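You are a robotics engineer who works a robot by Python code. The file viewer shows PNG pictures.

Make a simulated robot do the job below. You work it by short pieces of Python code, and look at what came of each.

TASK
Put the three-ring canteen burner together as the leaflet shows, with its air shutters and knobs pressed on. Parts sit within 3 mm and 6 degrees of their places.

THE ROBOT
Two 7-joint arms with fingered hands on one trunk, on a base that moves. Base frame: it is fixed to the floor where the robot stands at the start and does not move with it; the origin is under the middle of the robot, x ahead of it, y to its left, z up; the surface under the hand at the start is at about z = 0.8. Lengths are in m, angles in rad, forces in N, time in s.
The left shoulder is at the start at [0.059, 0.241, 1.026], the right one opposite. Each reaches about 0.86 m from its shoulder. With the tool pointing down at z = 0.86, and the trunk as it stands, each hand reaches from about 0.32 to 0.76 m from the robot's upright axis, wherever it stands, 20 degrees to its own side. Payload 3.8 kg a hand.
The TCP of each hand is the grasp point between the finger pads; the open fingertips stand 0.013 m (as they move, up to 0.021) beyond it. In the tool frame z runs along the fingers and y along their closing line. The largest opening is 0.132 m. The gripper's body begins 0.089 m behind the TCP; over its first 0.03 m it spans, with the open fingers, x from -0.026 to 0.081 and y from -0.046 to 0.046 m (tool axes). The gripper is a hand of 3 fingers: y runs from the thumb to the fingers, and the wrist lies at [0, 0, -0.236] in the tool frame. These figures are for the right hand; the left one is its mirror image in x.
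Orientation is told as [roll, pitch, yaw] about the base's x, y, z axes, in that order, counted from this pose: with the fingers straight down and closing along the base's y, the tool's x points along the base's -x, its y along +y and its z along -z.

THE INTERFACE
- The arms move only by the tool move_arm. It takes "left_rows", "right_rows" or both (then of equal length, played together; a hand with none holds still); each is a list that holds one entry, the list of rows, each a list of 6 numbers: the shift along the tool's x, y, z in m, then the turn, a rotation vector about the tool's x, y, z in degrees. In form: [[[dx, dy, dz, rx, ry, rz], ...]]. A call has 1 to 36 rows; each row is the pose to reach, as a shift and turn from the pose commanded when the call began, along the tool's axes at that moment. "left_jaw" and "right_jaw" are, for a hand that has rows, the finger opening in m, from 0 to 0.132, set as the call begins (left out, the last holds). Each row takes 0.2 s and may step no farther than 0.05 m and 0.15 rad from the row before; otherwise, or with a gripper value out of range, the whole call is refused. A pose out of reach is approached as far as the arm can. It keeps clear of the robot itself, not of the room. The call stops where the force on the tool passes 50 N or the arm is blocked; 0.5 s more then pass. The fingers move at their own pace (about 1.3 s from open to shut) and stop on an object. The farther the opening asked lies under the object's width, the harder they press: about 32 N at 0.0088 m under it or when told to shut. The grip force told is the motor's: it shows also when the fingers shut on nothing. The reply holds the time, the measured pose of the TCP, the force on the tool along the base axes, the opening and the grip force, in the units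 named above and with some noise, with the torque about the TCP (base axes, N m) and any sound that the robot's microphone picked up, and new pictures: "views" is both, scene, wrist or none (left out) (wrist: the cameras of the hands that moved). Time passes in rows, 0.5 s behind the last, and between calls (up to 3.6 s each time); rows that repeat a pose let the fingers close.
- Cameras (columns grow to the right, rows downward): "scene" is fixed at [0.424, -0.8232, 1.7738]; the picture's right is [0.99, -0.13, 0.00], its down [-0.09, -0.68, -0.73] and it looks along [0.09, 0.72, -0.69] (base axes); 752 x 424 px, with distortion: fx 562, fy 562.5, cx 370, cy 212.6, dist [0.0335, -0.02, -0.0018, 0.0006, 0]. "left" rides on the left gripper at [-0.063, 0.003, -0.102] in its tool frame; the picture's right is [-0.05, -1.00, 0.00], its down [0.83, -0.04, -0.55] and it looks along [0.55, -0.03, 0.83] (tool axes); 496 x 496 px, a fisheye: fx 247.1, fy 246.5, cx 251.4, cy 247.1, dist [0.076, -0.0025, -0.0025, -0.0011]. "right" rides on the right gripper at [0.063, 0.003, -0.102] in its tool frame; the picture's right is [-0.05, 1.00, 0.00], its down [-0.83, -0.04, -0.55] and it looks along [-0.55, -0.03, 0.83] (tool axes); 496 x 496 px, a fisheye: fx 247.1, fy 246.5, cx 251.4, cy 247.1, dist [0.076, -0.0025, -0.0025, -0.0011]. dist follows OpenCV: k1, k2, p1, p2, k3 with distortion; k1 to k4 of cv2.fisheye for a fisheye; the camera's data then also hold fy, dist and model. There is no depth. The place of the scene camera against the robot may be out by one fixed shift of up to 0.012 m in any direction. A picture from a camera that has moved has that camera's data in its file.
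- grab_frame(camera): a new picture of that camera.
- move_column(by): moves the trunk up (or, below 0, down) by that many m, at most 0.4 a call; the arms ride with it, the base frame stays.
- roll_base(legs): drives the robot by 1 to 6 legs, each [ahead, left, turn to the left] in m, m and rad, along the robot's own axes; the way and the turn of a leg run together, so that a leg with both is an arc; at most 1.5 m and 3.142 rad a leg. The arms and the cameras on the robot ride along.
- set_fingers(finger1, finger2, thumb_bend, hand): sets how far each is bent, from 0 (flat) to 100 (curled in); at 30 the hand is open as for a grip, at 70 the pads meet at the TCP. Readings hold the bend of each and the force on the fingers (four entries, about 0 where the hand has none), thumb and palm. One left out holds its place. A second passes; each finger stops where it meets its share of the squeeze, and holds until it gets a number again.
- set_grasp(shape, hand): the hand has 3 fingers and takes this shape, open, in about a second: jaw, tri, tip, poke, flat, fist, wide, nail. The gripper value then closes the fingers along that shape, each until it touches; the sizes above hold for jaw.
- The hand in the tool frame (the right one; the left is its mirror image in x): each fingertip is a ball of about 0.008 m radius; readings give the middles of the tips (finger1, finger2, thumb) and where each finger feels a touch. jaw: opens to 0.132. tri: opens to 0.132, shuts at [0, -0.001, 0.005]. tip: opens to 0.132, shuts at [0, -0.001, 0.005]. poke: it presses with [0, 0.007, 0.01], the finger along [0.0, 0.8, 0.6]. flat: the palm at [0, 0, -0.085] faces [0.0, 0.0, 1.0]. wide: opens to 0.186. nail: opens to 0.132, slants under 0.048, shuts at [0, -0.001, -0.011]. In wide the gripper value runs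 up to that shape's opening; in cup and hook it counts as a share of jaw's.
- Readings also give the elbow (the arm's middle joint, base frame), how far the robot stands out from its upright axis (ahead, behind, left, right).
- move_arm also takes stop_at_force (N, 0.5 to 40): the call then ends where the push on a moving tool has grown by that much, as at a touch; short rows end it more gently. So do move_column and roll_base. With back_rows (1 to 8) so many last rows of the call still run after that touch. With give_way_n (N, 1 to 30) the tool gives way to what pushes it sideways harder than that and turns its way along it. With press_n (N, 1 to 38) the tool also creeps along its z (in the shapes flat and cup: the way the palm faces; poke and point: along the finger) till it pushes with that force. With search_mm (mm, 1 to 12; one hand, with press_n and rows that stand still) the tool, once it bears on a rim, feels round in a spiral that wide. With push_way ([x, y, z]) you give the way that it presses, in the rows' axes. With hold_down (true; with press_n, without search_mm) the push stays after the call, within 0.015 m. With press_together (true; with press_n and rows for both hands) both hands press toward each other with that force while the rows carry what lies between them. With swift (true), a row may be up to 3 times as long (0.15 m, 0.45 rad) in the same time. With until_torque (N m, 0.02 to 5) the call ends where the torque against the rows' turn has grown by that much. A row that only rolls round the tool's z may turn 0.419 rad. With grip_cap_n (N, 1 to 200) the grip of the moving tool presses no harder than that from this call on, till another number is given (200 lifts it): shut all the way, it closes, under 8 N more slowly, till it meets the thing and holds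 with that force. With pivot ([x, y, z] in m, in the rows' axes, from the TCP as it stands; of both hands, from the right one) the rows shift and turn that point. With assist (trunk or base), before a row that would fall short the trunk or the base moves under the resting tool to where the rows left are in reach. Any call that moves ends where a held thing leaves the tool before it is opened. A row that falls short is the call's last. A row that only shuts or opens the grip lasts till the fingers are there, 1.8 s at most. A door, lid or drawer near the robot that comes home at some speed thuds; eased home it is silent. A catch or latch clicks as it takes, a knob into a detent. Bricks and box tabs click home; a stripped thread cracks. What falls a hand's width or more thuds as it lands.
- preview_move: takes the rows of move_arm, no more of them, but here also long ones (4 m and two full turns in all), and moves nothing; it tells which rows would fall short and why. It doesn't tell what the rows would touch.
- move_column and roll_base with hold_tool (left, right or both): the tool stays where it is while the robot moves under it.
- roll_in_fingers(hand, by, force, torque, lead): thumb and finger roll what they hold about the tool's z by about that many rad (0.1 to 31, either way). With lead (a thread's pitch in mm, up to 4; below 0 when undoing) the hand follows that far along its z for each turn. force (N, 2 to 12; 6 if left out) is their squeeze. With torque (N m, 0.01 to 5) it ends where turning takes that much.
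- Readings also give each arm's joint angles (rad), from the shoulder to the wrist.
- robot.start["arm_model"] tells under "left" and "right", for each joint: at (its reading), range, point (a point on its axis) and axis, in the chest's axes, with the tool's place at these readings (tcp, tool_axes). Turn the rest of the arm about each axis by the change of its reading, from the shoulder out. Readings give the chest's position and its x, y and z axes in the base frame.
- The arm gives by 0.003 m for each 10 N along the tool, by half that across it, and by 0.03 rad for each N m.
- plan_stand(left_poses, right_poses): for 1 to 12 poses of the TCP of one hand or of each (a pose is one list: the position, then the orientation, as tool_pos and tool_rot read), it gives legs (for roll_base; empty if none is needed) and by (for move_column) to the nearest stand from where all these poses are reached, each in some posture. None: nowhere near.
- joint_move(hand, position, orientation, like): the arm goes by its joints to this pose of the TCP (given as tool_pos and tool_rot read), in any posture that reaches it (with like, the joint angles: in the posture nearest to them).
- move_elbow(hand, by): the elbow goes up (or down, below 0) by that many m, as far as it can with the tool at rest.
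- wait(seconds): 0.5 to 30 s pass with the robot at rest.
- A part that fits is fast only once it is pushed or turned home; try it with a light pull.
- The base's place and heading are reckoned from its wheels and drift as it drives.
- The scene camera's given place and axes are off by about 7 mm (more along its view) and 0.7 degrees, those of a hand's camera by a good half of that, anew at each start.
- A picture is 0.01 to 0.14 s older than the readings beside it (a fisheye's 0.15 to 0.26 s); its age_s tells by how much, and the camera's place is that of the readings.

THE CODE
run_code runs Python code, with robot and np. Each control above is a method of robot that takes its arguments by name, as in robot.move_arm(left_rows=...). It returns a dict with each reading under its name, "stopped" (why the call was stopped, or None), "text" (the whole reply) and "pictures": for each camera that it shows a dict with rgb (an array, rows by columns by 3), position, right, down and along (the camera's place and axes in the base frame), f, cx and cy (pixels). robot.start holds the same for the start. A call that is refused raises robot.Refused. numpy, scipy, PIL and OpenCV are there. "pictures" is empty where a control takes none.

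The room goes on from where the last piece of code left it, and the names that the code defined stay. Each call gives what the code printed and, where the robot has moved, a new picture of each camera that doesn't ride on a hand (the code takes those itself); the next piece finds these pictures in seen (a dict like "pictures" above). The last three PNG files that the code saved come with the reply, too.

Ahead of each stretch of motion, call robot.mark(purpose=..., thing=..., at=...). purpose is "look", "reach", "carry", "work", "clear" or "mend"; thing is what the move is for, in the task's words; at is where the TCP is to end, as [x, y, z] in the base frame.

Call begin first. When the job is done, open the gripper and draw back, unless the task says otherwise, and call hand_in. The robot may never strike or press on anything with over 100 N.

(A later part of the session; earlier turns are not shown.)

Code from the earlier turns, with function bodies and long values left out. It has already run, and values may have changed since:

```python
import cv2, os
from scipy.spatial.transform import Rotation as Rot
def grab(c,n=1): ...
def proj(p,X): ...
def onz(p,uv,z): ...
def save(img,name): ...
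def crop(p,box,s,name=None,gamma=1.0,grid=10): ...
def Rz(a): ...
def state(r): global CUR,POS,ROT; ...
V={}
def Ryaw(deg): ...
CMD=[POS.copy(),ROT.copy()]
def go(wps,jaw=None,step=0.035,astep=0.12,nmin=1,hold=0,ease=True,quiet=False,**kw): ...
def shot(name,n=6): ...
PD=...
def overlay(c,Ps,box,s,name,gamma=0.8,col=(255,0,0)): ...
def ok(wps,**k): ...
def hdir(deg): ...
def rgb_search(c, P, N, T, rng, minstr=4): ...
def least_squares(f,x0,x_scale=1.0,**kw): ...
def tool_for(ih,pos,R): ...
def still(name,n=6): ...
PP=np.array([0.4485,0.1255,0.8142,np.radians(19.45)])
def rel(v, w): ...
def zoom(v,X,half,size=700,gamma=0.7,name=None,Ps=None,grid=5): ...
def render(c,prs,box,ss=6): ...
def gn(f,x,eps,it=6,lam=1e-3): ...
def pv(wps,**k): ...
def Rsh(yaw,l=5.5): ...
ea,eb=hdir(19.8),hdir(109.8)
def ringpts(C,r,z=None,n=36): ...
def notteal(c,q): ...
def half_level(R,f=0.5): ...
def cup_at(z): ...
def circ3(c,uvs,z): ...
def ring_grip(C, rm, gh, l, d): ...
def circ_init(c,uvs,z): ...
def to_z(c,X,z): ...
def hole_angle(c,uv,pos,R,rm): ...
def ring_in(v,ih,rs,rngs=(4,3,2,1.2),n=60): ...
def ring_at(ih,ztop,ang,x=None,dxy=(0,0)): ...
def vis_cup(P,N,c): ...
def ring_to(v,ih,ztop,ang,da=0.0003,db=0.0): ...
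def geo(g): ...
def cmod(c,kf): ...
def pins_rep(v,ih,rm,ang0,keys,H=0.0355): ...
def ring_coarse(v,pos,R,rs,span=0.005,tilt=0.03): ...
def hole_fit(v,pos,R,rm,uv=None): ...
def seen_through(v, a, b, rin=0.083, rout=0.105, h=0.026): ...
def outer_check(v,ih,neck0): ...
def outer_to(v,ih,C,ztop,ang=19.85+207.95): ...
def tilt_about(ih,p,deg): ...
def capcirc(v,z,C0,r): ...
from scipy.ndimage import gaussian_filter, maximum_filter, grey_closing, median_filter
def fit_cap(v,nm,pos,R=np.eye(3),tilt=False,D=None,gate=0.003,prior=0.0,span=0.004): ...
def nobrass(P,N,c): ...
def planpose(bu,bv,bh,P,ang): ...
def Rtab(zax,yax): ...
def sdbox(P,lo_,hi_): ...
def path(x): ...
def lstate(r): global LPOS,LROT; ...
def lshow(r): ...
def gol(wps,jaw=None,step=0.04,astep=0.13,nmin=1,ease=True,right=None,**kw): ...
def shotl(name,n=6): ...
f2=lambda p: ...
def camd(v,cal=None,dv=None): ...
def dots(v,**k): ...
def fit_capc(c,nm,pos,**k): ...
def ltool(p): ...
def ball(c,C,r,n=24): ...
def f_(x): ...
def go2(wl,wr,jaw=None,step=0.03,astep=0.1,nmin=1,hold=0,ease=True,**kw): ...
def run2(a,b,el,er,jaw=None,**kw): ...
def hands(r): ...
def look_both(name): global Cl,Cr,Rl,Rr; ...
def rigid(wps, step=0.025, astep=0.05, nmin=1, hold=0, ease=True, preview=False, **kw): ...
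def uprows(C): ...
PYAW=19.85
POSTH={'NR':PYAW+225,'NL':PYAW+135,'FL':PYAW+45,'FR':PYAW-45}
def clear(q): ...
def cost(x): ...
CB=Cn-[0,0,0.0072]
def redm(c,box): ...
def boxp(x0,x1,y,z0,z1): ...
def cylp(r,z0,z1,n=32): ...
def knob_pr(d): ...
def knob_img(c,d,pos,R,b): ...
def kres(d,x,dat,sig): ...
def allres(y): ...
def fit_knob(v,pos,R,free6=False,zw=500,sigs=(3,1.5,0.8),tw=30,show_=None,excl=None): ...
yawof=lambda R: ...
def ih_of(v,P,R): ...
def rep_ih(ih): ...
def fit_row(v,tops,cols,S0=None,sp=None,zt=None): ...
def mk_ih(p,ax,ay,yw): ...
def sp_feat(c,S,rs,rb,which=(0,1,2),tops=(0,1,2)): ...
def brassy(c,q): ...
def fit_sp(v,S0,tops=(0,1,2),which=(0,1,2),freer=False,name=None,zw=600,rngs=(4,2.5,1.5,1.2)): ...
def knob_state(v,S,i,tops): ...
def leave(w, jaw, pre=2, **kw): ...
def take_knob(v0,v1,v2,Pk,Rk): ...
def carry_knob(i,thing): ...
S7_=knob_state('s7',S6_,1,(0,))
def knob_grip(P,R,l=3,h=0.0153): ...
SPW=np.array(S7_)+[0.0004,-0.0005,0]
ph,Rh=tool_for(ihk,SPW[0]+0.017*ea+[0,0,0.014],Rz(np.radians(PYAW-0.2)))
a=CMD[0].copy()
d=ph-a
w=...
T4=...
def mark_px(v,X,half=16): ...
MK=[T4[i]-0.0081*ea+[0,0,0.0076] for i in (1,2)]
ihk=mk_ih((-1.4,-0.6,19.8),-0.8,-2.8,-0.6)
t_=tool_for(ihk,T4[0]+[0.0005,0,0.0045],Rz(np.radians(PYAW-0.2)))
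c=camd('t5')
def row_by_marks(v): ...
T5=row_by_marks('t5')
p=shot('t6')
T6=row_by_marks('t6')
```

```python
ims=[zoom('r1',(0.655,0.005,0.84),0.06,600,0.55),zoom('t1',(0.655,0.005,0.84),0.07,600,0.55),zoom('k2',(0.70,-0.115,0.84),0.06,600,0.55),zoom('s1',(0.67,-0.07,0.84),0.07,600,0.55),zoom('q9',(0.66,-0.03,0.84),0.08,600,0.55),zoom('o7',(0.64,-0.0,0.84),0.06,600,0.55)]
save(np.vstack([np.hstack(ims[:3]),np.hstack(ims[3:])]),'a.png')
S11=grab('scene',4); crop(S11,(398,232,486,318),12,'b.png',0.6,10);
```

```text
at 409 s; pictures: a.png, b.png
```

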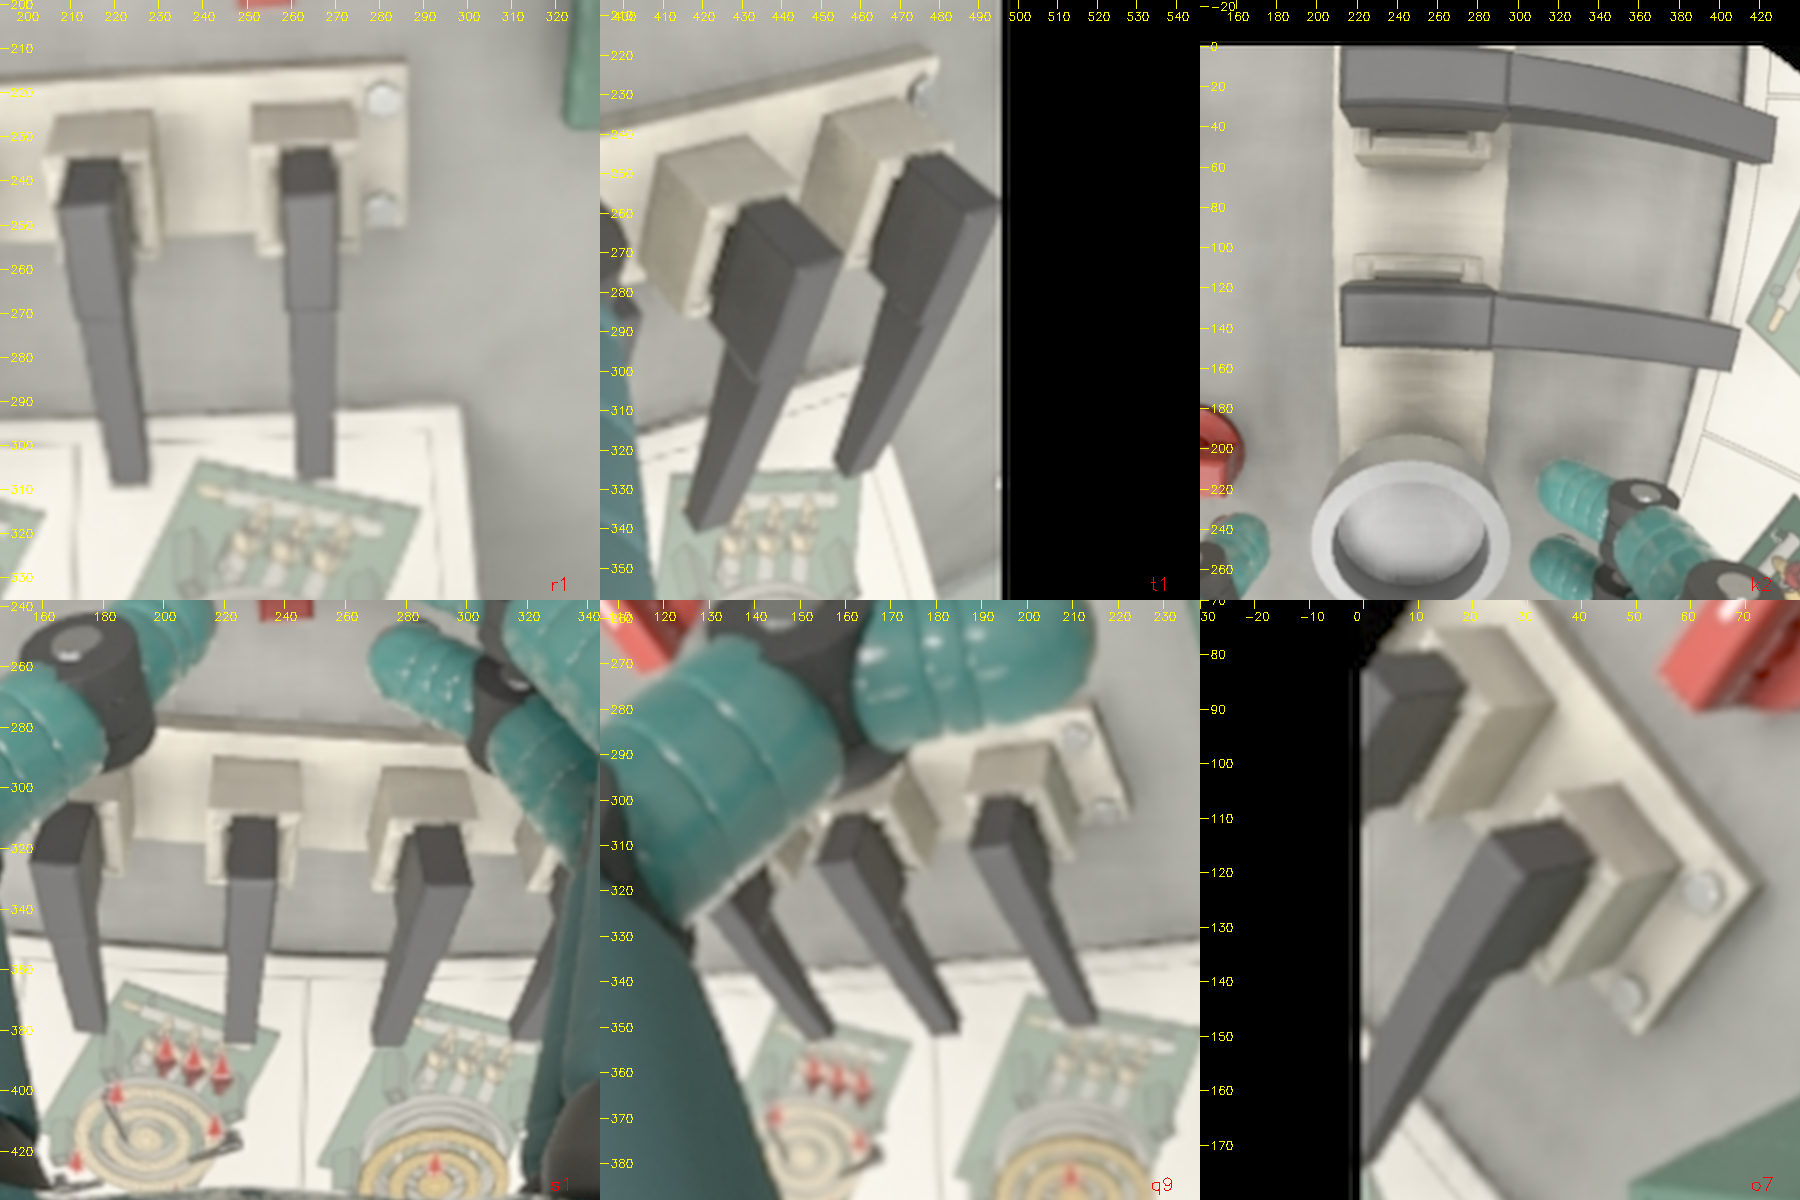

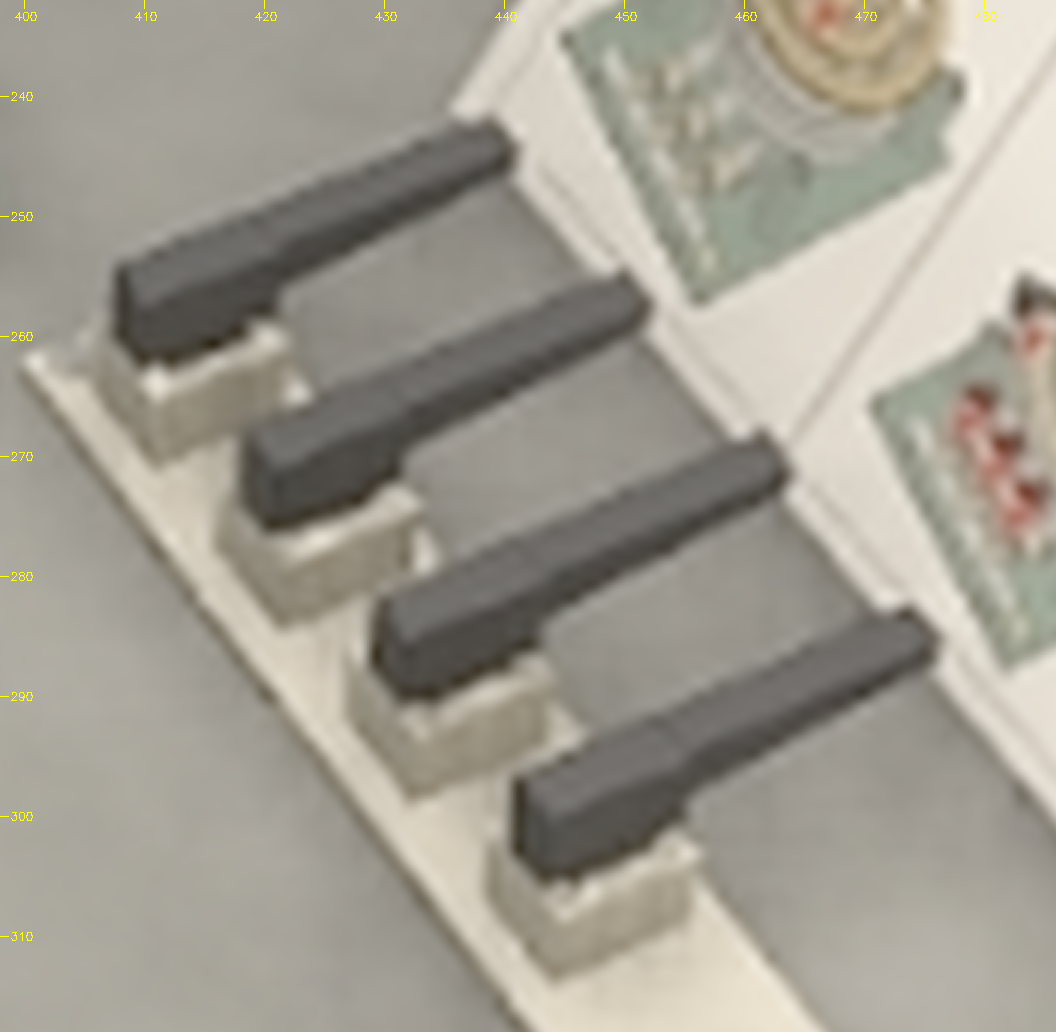

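```python
from scipy.ndimage import minimum_filter
def darkm(c,box,T=88):
    I=c['rgb'][box[1]:box[3],box[0]:box[2]].astype(np.float32); g=I.mean(2); gs=gaussian_filter(g,0.5)
    mx=maximum_filter(gs,5); mn=minimum_filter(gs,5)
    m=np.where(mx<T,1,np.where(mn>T,0,np.clip((mx-g)/(mx-mn+1e-3),0,1)))
    teal=(I[...,1]>I[...,0]*1.25)&(I[...,2]>I[...,0]*1.2)&(I[...,2]>I[...,1]*0.85)
    return m,teal
def sup_pr(d): # origin: middle of the head's top; x along the arm
    a,w,h,La,wa,ha,dz=d
    return [boxp(-a,a,w,-h,0),boxp(a,La,wa,-ha,-dz)]
SD=np.array([0.016,0.0065,0.018,0.068,0.0055,0.011,0.0005])
c=camd('r1'); A_=onz(c,np.array([[263.5,242.5]]),0.846); B_=onz(c,np.array([[265.5,307.]]),0.846); print(A_,B_,np.linalg.norm(B_-A_))
S0_=A_+0.016*hdir(20.5); HS=[S0_-i*0.0445*hdir(110.5) for i in range(4)]
obsS=[('r1',0),('r1',1),('t1',0),('t1',1),('s1',2),('s1',1),('k2',3),('k1',3),('k1',2),('q9',0)]
data=[]
for v,i in obsS:
    c=camd(v); P=HS[i].copy(); R_=Rz(np.radians(20.5)); U=proj(c,np.vstack(sup_pr(SD))@R_.T+P); b=np.clip(np.r_[U.min(0)-12,U.max(0)+12].astype(int),0,495)
    m,t=darkm(c,b,T=100 if v[0]=='k' else 88); w=(1.0-cv2.dilate(t.astype(np.uint8),np.ones((5,5),np.uint8)))*cv2.dilate((render(c,[q@R_.T+P for q in sup_pr(SD)],b)>0).astype(np.uint8),np.ones((19,19),np.uint8)); data.append((c,b,m,w,P))
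def sres(d,x,dat,sig):
    c,b,m,w,P=dat; R_=Rz(np.radians(20.5)+x[3]*15); return np.r_[gaussian_filter((render(c,[q@R_.T+P+x[:3] for q in sup_pr(d)],b)-m)*w,sig).ravel(),x[2]*300]
X=np.zeros((len(data),4))
for sig in (4,2):
    for j,dat in enumerate(data): X[j]=gn(lambda x:sres(SD,x,dat,sig),X[j],0.0002,5,0.003)
for it in range(4):
    y=gn(lambda y:np.concatenate([sres(y[:7],y[7+4*j:11+4*j],dat,1.0) for j,dat in enumerate(data)]),np.r_[SD,X.ravel()],0.00015,1,0.0002); SD=y[:7]; X=y[7:].reshape(-1,4)
print((SD*1000).round(1)); ims=[]
for (v,i),dat,x in zip(obsS,data,X):
    P=dat[4]+x[:3]; R_=Rz(np.radians(20.5)+x[3]*15); print(v,i,P.round(4),round(20.5+np.degrees(x[3]*15),1),np.linalg.norm(sres(SD,x,dat,1.0)).round(1))
    ims.append(zoom(v,P+R_@[0.025,0,-0.005],0.05,450,0.55,None,[q@R_.T+P for q in sup_pr(SD)]))
save(np.vstack([np.hstack(ims[:4]),np.hstack(ims[4:8])]),'a.png')
```

```text
[ 0.6241851  -0.00489868  0.846     ] [0.70215514 0.02357104 0.846     ] 0.08300513160858308
[16.1  6.6 19.6 66.8  5.2 10.3 -0.2]
r1 0 [0.6404 0.0014 0.8456] 19.7 5.2
r1 1 [ 0.6553 -0.0413  0.8461] 18.8 4.9
t1 0 [0.6399 0.0028 0.8484] 21.4 13.4
t1 1 [ 0.655  -0.04    0.8485] 21.0 11.6
s1 2 [ 0.6723 -0.0833  0.8476] 19.8 6.9
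s1 1 [ 0.6562 -0.0412  0.8481] 20.7 7.7
k2 3 [ 0.686  -0.1226  0.8495] 19.1 20.4
k1 3 [ 0.6857 -0.1219  0.8492] 19.4 14.9
k1 2 [ 0.6707 -0.0805  0.85  ] 21.3 25.0
q9 0 [0.6407 0.001  0.845 ] 18.5 11.2
at 409 s; pictures: a.png
```

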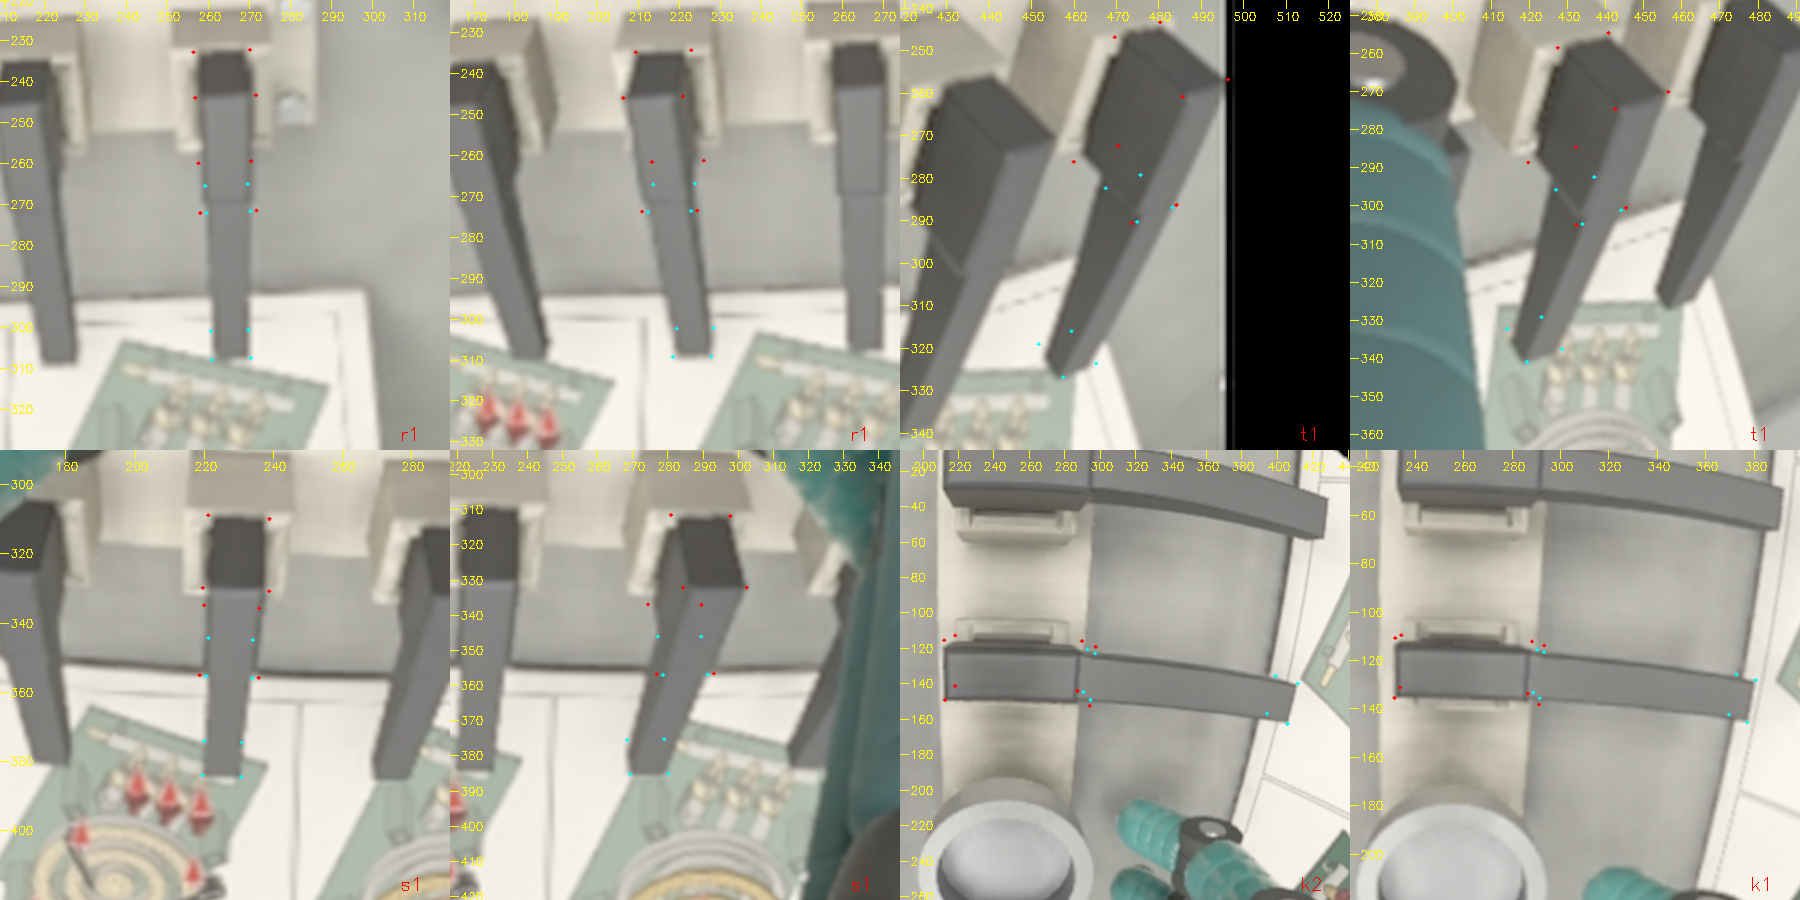

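```python
SD=np.array([0.015,0.006,0.018,0.067,0.005,0.010,0.0])
def sup_grip(P,R,l=0.0,d=0.007,flip=False):
    Rt=Rsh(yawof(R)-(180 if flip else 0),l); return P-[0,0,d]-Rt@[0,-0.0012,0.0045],Rt
H0=np.array([0.6395,0.0012,0.847]); g=sup_grip(H0,Rz(np.radians(20)))
p0=CMD[0]+[0,0,0.0005]
w=[(p0,CMD[1]),(p0+[0,0,0.012],CMD[1]),(p0+[0.004,-0.002,0.035],CMD[1]),(np.array([0.42,-0.01,0.945]),Ryaw(20)),(np.array([0.59,-0.005,0.925]),g[1]),(g[0]+[-0.004,0,0.055],g[1]),(g[0]+[0,0,0.03],g[1])]
robot.mark(purpose='reach',thing='first pan support',at=list(g[0]))
if leave(w,0.023):
    p=still('u1')
    overlay(camd('u1'),[q@Rz(np.radians(20)).T+H0 for q in sup_pr(SD)],(170,170,330,340),6,'a.png',0.55)
    for k,h in POSTH.items():
        yw=(h+360)%360-180; P=CB+0.135*hdir(h)+[0,0,0.075]; mid=(CMD[0]+P)/2; mid[2]=0.97
        print(k,round(yw),end=' '); pv([(mid,Ryaw((20+yw)/2)),(P,Ryaw(yw)),(P-[0,0,0.05],Ryaw(yw))])
```

```text
t 414.0 stop None pos [0.6366 0.0025 0.874 ] rpy [-0.2  0.1 19.8] F [0.1, -0.2, 0.8] M [0.02, 0.0, 0.02] w 0.0233 g 0.0 q [1.885, 1.025, -1.133, 1.34, 1.571, -1.691, -0.812] elb [0.477, -0.2469, 1.074]
  > right joints allow a turn about the tool's z of: [3.84, -2.094]
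F [0.4, -0.1, 0.0] M [-0.01, 0.01, 0.0] w 0.0233 g 0.0
u1 tool [0.636  0.0024 0.8722] [-0.31  0.1  19.79] sd [0. 0. 0.]
NR 65 every row is in reach
NL -25 every row is in reach
FL -115 every row is in reach
FR 155 every row is in reach
at 415 s; pictures: scene, a.png
```

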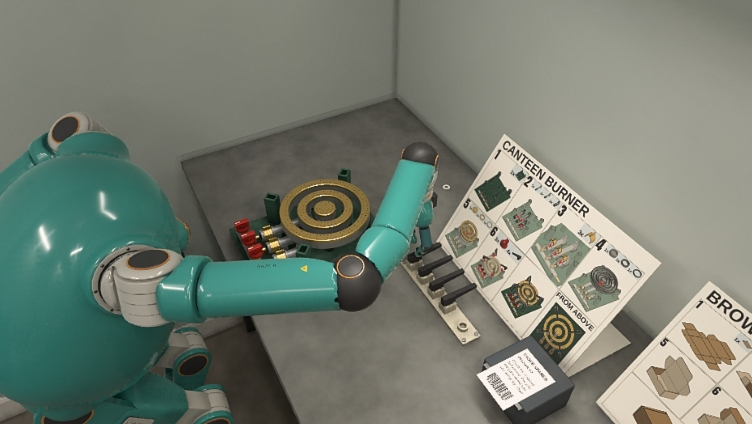

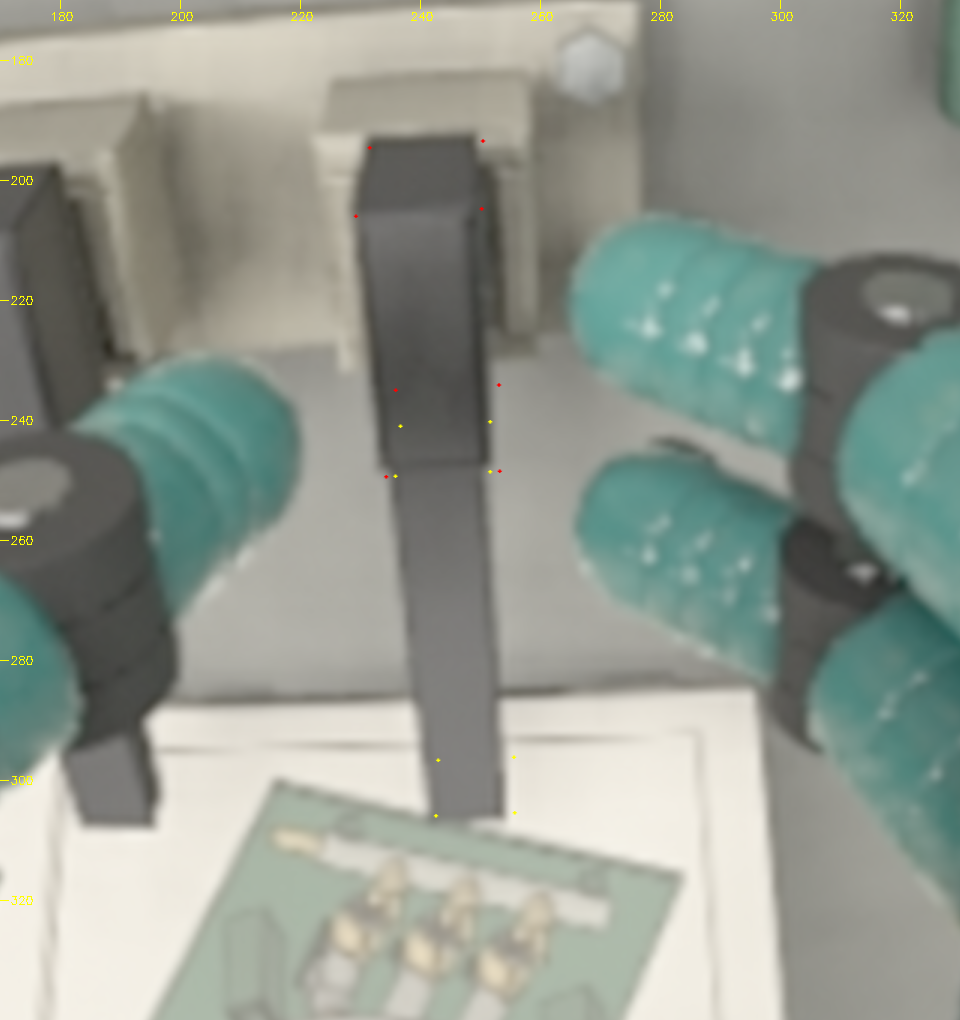

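```python
def sup_feat(d,full=True):
    a,w,h,La,wa=d[:5]; P,N,T=[],[],[]
    for s in (-1,1):
        for x in np.arange(-a+0.003,a-0.001,0.004): P.append([x,s*w,-0.0007]); N.append([0,s,0]); T.append([1,0,0])
        for x in np.arange(a+0.004,La-0.001,0.005): P.append([x,s*wa,-0.0005]); N.append([0,s,0]); T.append([1,0,0])
        for z in (0.004,0.008,0.012): P.append([-a,s*w,-z]); N.append([0,s,0]); T.append([0,0,1])
    for y in (-0.003,-0.001,0.001,0.003):
        P.append([La,y,0]); N.append([1,0,0]); T.append([0,1,0])
        P.append([-a,y,-h]); N.append([-1,0,0]); T.append([0,1,0])
        P.append([-a+0.0003,y,-0.0003]); N.append([-1,0,0]); T.append([0,1,0])
    return np.array(P,float),np.array(N,float),np.array(T,float)
def fit_sup(v,pos,R,tw=(150,150),zw=300,name=None,rngs=(3,2,1.3),extra=None,quiet=False):
    c=camd(v); F=sup_feat(SD)
    if extra is not None: F=[np.vstack([a,b]) for a,b in zip(F,extra)]
    def ap(x): return pos+x[:3],R@Rot.from_rotvec(x[3:]*20).as_matrix()
    x=np.zeros(6)
    for rng in rngs:
        P_,R_=ap(x); q,nn,st,k=rgb_search(c,F[0]@R_.T+P_,F[1]@R_.T,F[2]@R_.T,rng,4); k&=notteal(c,q+nn*2.2)&notteal(c,q-nn*2.2)&notteal(c,q)
        def f(x):
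            P_,R_=ap(x); return np.r_[np.sum((proj(c,F[0][k]@R_.T+P_)-q[k])*nn[k],1),x[2]*zw,x[3]*tw[0],x[4]*tw[1]]
        s_=least_squares(f,x,loss='soft_l1',f_scale=0.25,x_scale=0.001); x=s_.x
    P_,R_=ap(x); print(v,'support',P_.round(4),'yaw',yawof(R_).round(1),'roll/pitch',np.degrees([R_[2,1],R_[2,0]]).round(1),'n',k.sum(),'mad',np.median(abs(s_.fun[:k.sum()])).round(2))
    if name:
        W=F[0]@R_.T+P_; U=proj(c,W); b=np.r_[U.min(0)-[45,30],U.max(0)+[45,10]].astype(int); overlay(c,[W[k],W[~k]],tuple(b),min(7,1000/(b[3]-b[1])),name,0.55)
    return P_,R_
Ps,Rs=fit_sup('u1',H0,Rz(np.radians(20)),name='a.png')
fit_sup('u1',H0,Rz(np.radians(20)),tw=(1e4,1e4),zw=0)
g=sup_grip(Ps,Rs,l=3)
r=go([rel('u1',(g[0]+[0,0,0.015],g[1])),rel('u1',g)],step=0.01,nmin=4,hold=2)
p=shot('u2'); Ps,Rs=fit_sup('u2',Ps,Rs,name='b.png'); ih0=ih_of('u2',Ps,Rs); rep_ih(ih0); print(CUR['right_finger forces'],p['tips'])
```

```text
u1 support [6.372e-01 3.000e-04 8.514e-01] yaw 19.4 roll/pitch [-0.8 -0.9] n 49 mad 0.17
u1 support [6.378e-01 3.000e-04 8.498e-01] yaw 19.6 roll/pitch [-0. -0.] n 50 mad 0.2
t 415.8 stop None pos [0.6382 0.0011 0.8505] rpy [ 2.9 -0.1 19.9] F [0.1, 0.1, 0.8] M [0.03, -0.02, -0.01] w 0.0233 g 0.0 q [1.819, 1.044, -1.11, 1.351, 1.58, -1.621, -0.838] elb [0.4732, -0.2573, 1.0618]
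  > right joints allow a turn about the tool's z of: [3.84, -2.094]
  err mm [-1.8  0.  -0.7] deg [-0.37 -0.13  0.25]
u2 tool [6.379e-01 2.000e-04 8.490e-01] [2.850e+00 1.000e-02 1.979e+01] sd [0. 0. 0.]
u2 support [6.370e-01 1.000e-04 8.512e-01] yaw 19.3 roll/pitch [-0.7 -1. ] n 50 mad 0.24
   ih [ 0.9  0.3 -2.3] axis [-1.   3.5] yaw -0.6
[0.0, 0.0, 0.0, 0.0, 0.0, 0.1] [[ 0.0123  0.0205  0.0052]
 [-0.0121  0.0195  0.0057]
 [ 0.0005 -0.0201  0.0028]]
at 416 s; pictures: scene, a.png, b.png
```

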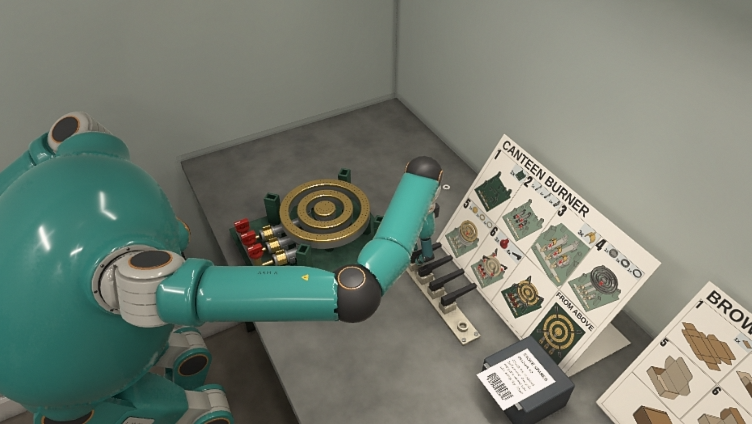

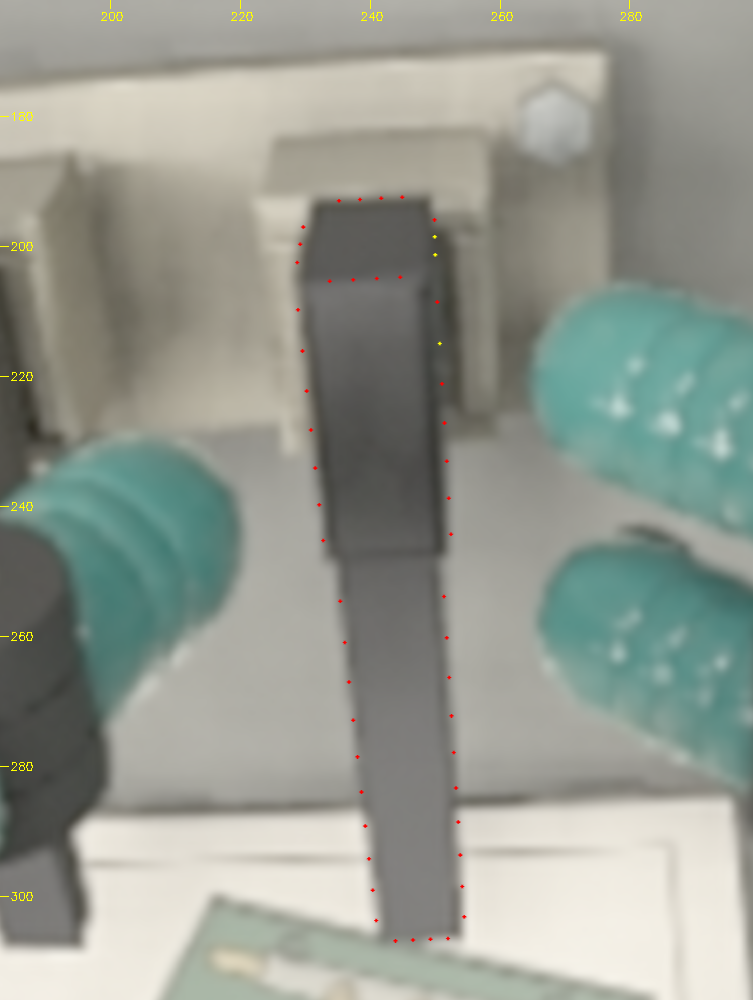

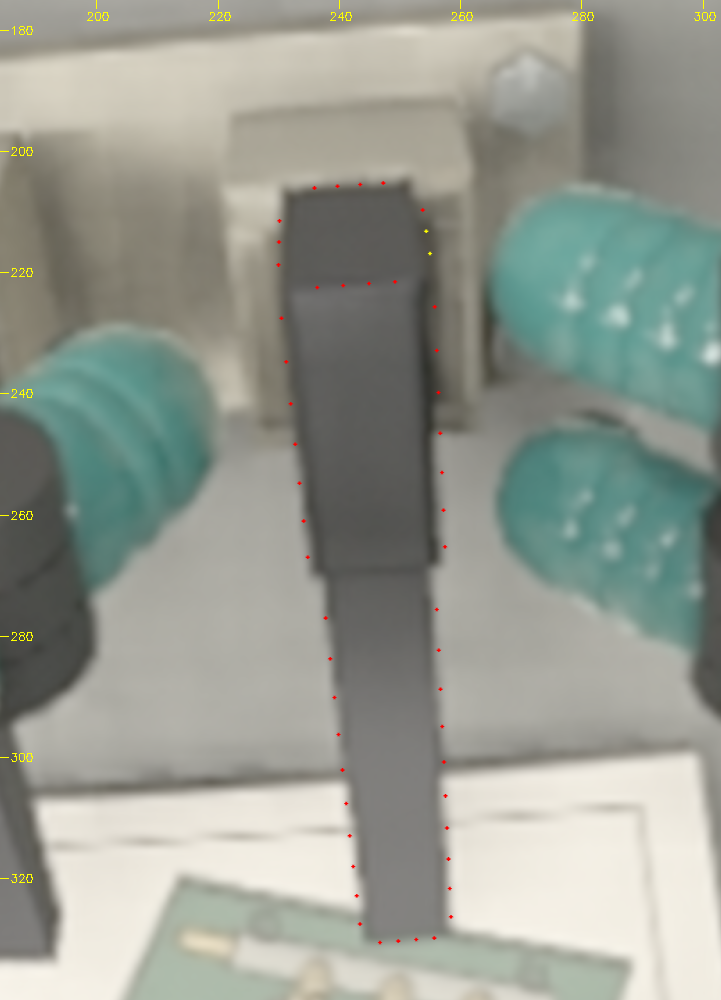

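```python
def sup_feat2(d):
    P,N,T=sup_feat(d); a,w=d[:2]
    return np.vstack([P,[[a,y,0] for y in (-0.003,0,0.003)]]),np.vstack([N,[[1,0,0]]*3]),np.vstack([T,[[0,1,0]]*3])
vs=['u1','u2','r1','t1']; cs=[camd(v) for v in vs]
y=np.r_[0.015,0.0056,0.018,0.067,0.0046,0.6385,0.0005,0.848,0,0,0,np.zeros(12)]
def W_(y,j):
    F=sup_feat(np.r_[0.015,0.0056,0.018,0.067,0.0046]); P=F[0].copy(); d0=np.array([0.015,0.0056,0.018,0.067,0.0046])
    P[:,0]=np.where(P[:,0]<=-0.0146,P[:,0]+0.015-y[0],np.where(P[:,0]>=0.0669,y[3],P[:,0])); P[:,1]=np.where(np.isclose(abs(P[:,1]),0.0056),np.sign(P[:,1])*y[1],np.where(np.isclose(abs(P[:,1]),0.0046),np.sign(P[:,1])*y[4],P[:,1])); P[:,2]=np.where(np.isclose(P[:,2],-0.018),-y[2],P[:,2])
    R_=Rz(np.radians(19.5))@Rot.from_rotvec(y[8:11]*20).as_matrix(); return P@R_.T+y[5:8]+y[11+3*j:14+3*j],F[1]@R_.T,F[2]@R_.T
for rng in (3,2,1.5,1.2):
    D_=[]
    for j,c in enumerate(cs):
        P,N,T=W_(y,j); q,nn,st,k=rgb_search(c,P,N,T,rng,4); k&=notteal(c,q)
        if vs[j]=='t1':
            F=sup_feat(np.r_[0.015,0.0056,0.018,0.067,0.0046]); k&=~((F[1][:,1]<0)&(F[2][:,0]>0)); k&=~((F[1][:,1]<0)&(F[2][:,2]>0))|True
        D_.append((q,nn,k))
    f=lambda y:np.concatenate([np.sum((proj(c,W_(y,j)[0][D_[j][2]])-D_[j][0][D_[j][2]])*D_[j][1][D_[j][2]],1) for j,c in enumerate(cs)]+[y[11:]*500,[(y[0]-0.015)*1e5,y[8]*300,y[9]*150]])
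    s_=least_squares(f,y,loss='soft_l1',f_scale=0.3,x_scale=0.001); y=s_.x
print((y[:5]*1000).round(2),y[5:8].round(4),np.degrees(y[8:11]*20).round(1),(y[11:]*1000).reshape(4,3).round(1),np.median(abs(s_.fun)))
SD=np.r_[y[:5],0.010,0]
Ps,Rs=fit_sup('u2',y[5:8]+y[14:17],Rz(np.radians(19.5)),name='b.png'); ih0=ih_of('u2',Ps,Rs); rep_ih(ih0)
overlay(cs[3],[W_(y,3)[0]],(440,235,496,335),9,'a.png',0.55);
```

```text
[15.    5.91 19.7  66.64  5.02] [6.379e-01 3.000e-04 8.497e-01] [-0.  -0.1  0.2] [[ 0.3  0.1  0.1]
 [ 0.3 -0.  -0.4]
 [-0.9 -0.2 -0.2]
 [-0.   0.1  0.6]] 0.12823897346774915
u2 support [6.382e-01 3.000e-04 8.493e-01] yaw 19.6 roll/pitch [0.3 0.1] n 49 mad 0.12
   ih [-0.4 -0.  -0.3] axis [0.1 2.5] yaw -0.2
at 416 s; pictures: b.png, a.png
```

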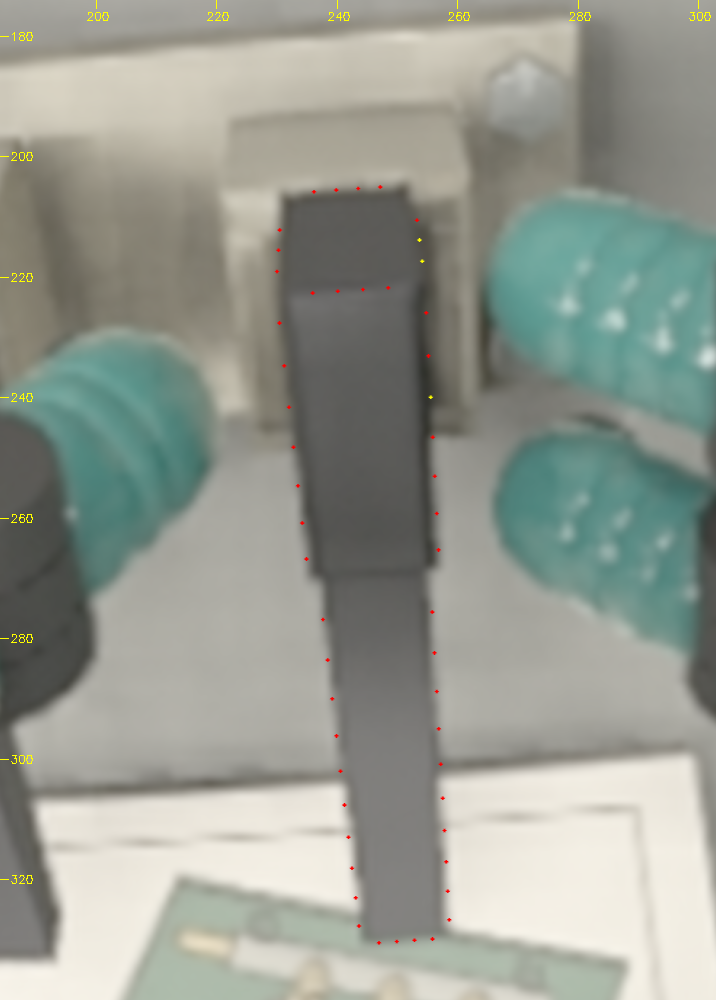

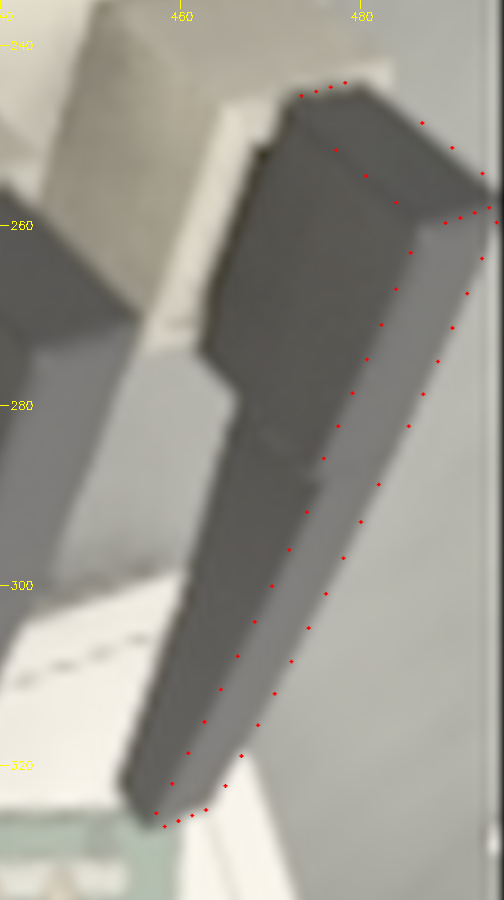

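```python
SD=np.array([0.015,0.006,0.020,0.067,0.005,0.010,0.0])
r=go([(CMD[0]+[0,0,-0.0025]+0.0008*hdir(110),CMD[1])],jaw=0.0,hold=4,grip_cap_n=25); print(r['right_touch'])
p=shot('u3'); Ps,Rs=fit_sup('u3',Ps,Rs,name='a.png'); ihs=ih_of('u3',Ps,Rs); rep_ih(ihs)
robot.mark(purpose='carry',thing='first pan support',at=list(CB+0.135*hdir(POSTH['FL'])+[0,0,0.025]))
r=go([(CMD[0]+[0,0,0.04],CMD[1])],step=0.008,hold=1); print(r['right_touch'])
p=shot('u4'); Ps,Rs=fit_sup('u4',p['tp']+p['tR']@ihs[0],p['tR']@ihs[1],tw=(20,40),name='b.png'); ihs=ih_of('u4',Ps,Rs); rep_ih(ihs)
crop(p,(210,165,280,235),12,'c.png',0.5,10);
```

```text
t 417.3 stop None pos [0.6385 0.0012 0.8466] rpy [ 2.9 -0.1 19.9] F [-0.4, 1.6, 0.2] M [0.0, 0.01, -0.04] w 0.0091 g 25.2 q [1.817, 1.042, -1.112, 1.353, 1.578, -1.618, -0.834] elb [0.4744, -0.2592, 1.0589]
  > right joints allow a turn about the tool's z of: [3.84, -2.094]
  err mm [-1.2 -0.6 -2.1] deg [-0.37 -0.13  0.25]
[[0.0103, 0.0053, 0.004], [-0.0123, 0.0046, 0.0052], [-0.0002, -0.0073, 0.0031]]
u3 tool [0.6368 0.0014 0.8475] [ 2.89 -0.06 19.82] sd [0. 0. 0.]
u3 support [6.388e-01 3.000e-04 8.497e-01] yaw 19.7 roll/pitch [-1.8 -0.5] n 40 mad 0.12
   ih [-1.5 -1.6 -2.2] axis [-0.6  4.7] yaw -0.2
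t 418.9 stop None pos [0.6374 0.0013 0.888 ] rpy [ 2.9 -0.1 19.9] F [0.4, 0.6, -1.8] M [-0.02, -0.01, 0.0] w 0.0093 g 25.4 q [1.874, 1.051, -1.082, 1.339, 1.604, -1.695, -0.836] elb [0.4769, -0.2546, 1.0761]
  > right joints allow a turn about the tool's z of: [3.84, -2.094]
  err mm [-2.3 -0.5 -0.7] deg [-0.37 -0.13  0.25]
[[0.0108, 0.0048, 0.004], [-0.0116, 0.0058, 0.0053], [0.0, -0.0074, 0.0033]]
u4 tool [0.6361 0.0009 0.8882] [ 2.93 -0.08 19.86] sd [0. 0. 0.]
u4 support [ 6.379e-01 -1.000e-04  8.906e-01] yaw 20.0 roll/pitch [-0.3 -1.1] n 37 mad 0.22
   ih [-1.3 -1.5 -2.5] axis [-1.2  3.2] yaw 0.0
at 419 s; pictures: scene, a.png, b.png, c.png
```

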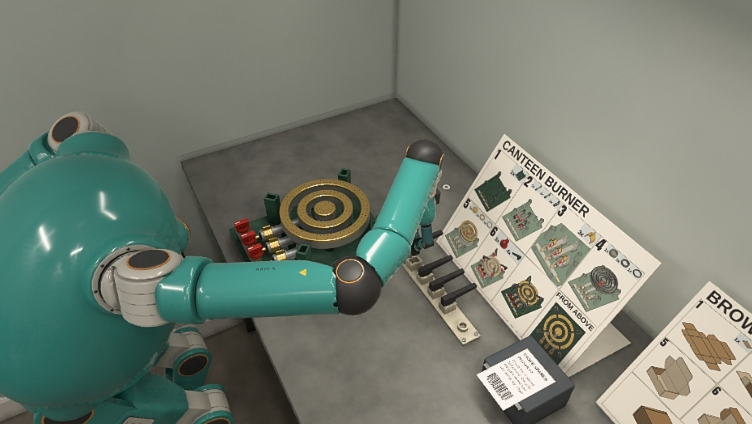

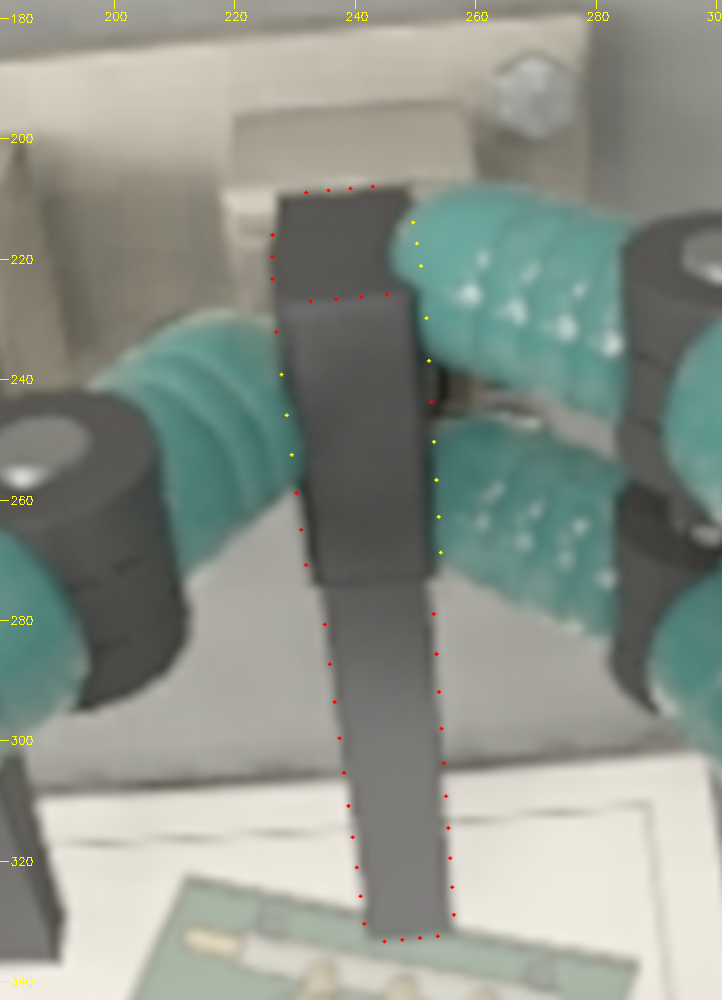

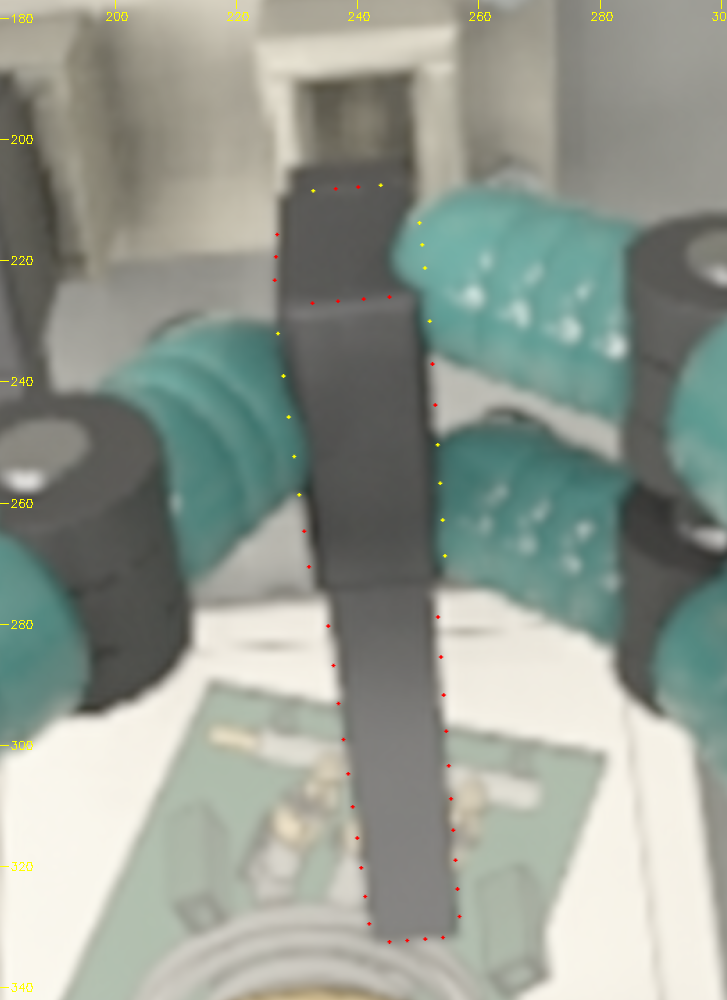

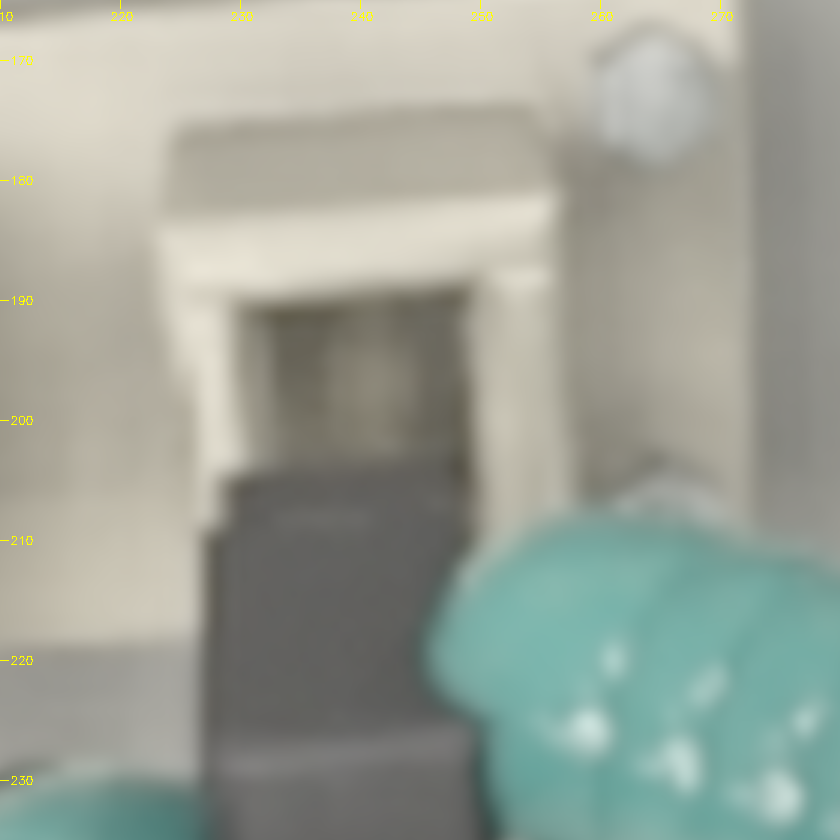

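```python
print(PD, PP)
sc=grab('scene',4); save(cv2.resize(sc['rgb'],None,fx=2,fy=2,interpolation=cv2.INTER_CUBIC),'sc.png')
crop(V['u4'],(0,0,496,496),2,'a.png',0.7,grid=50)
crop(V['u4'],(190,160,290,330),6,'b.png',0.55)
```

```text
{'zs': np.float64(0.009021004304355637), 'zr': np.float64(0.049344039386996524), 'zp': np.float64(0.08173023472685098), 'si': np.float64(0.01322282263805322), 'so': np.float64(0.015597038272449366), 'ri': np.float64(0.006621225433557813), 'ro': np.float64(0.009874745279191742), 'pa': np.float64(0.010290413424932322), 'pb': np.float64(0.007192459795699896), 'pw': np.float64(0.0036044535277937957), 'e0': np.float64(-0.20557722079630017), 'e1': np.float64(0.1252339167501133), 'e2': np.float64(0.12513566076185836), 'ga': -0.1087, 'gl': 0.006, 'gb': 0.0144, 'gw': 0.0018} [0.44883977 0.12898746 0.81449895 0.34608416]
at 419 s; pictures: sc.png, a.png, b.png
```

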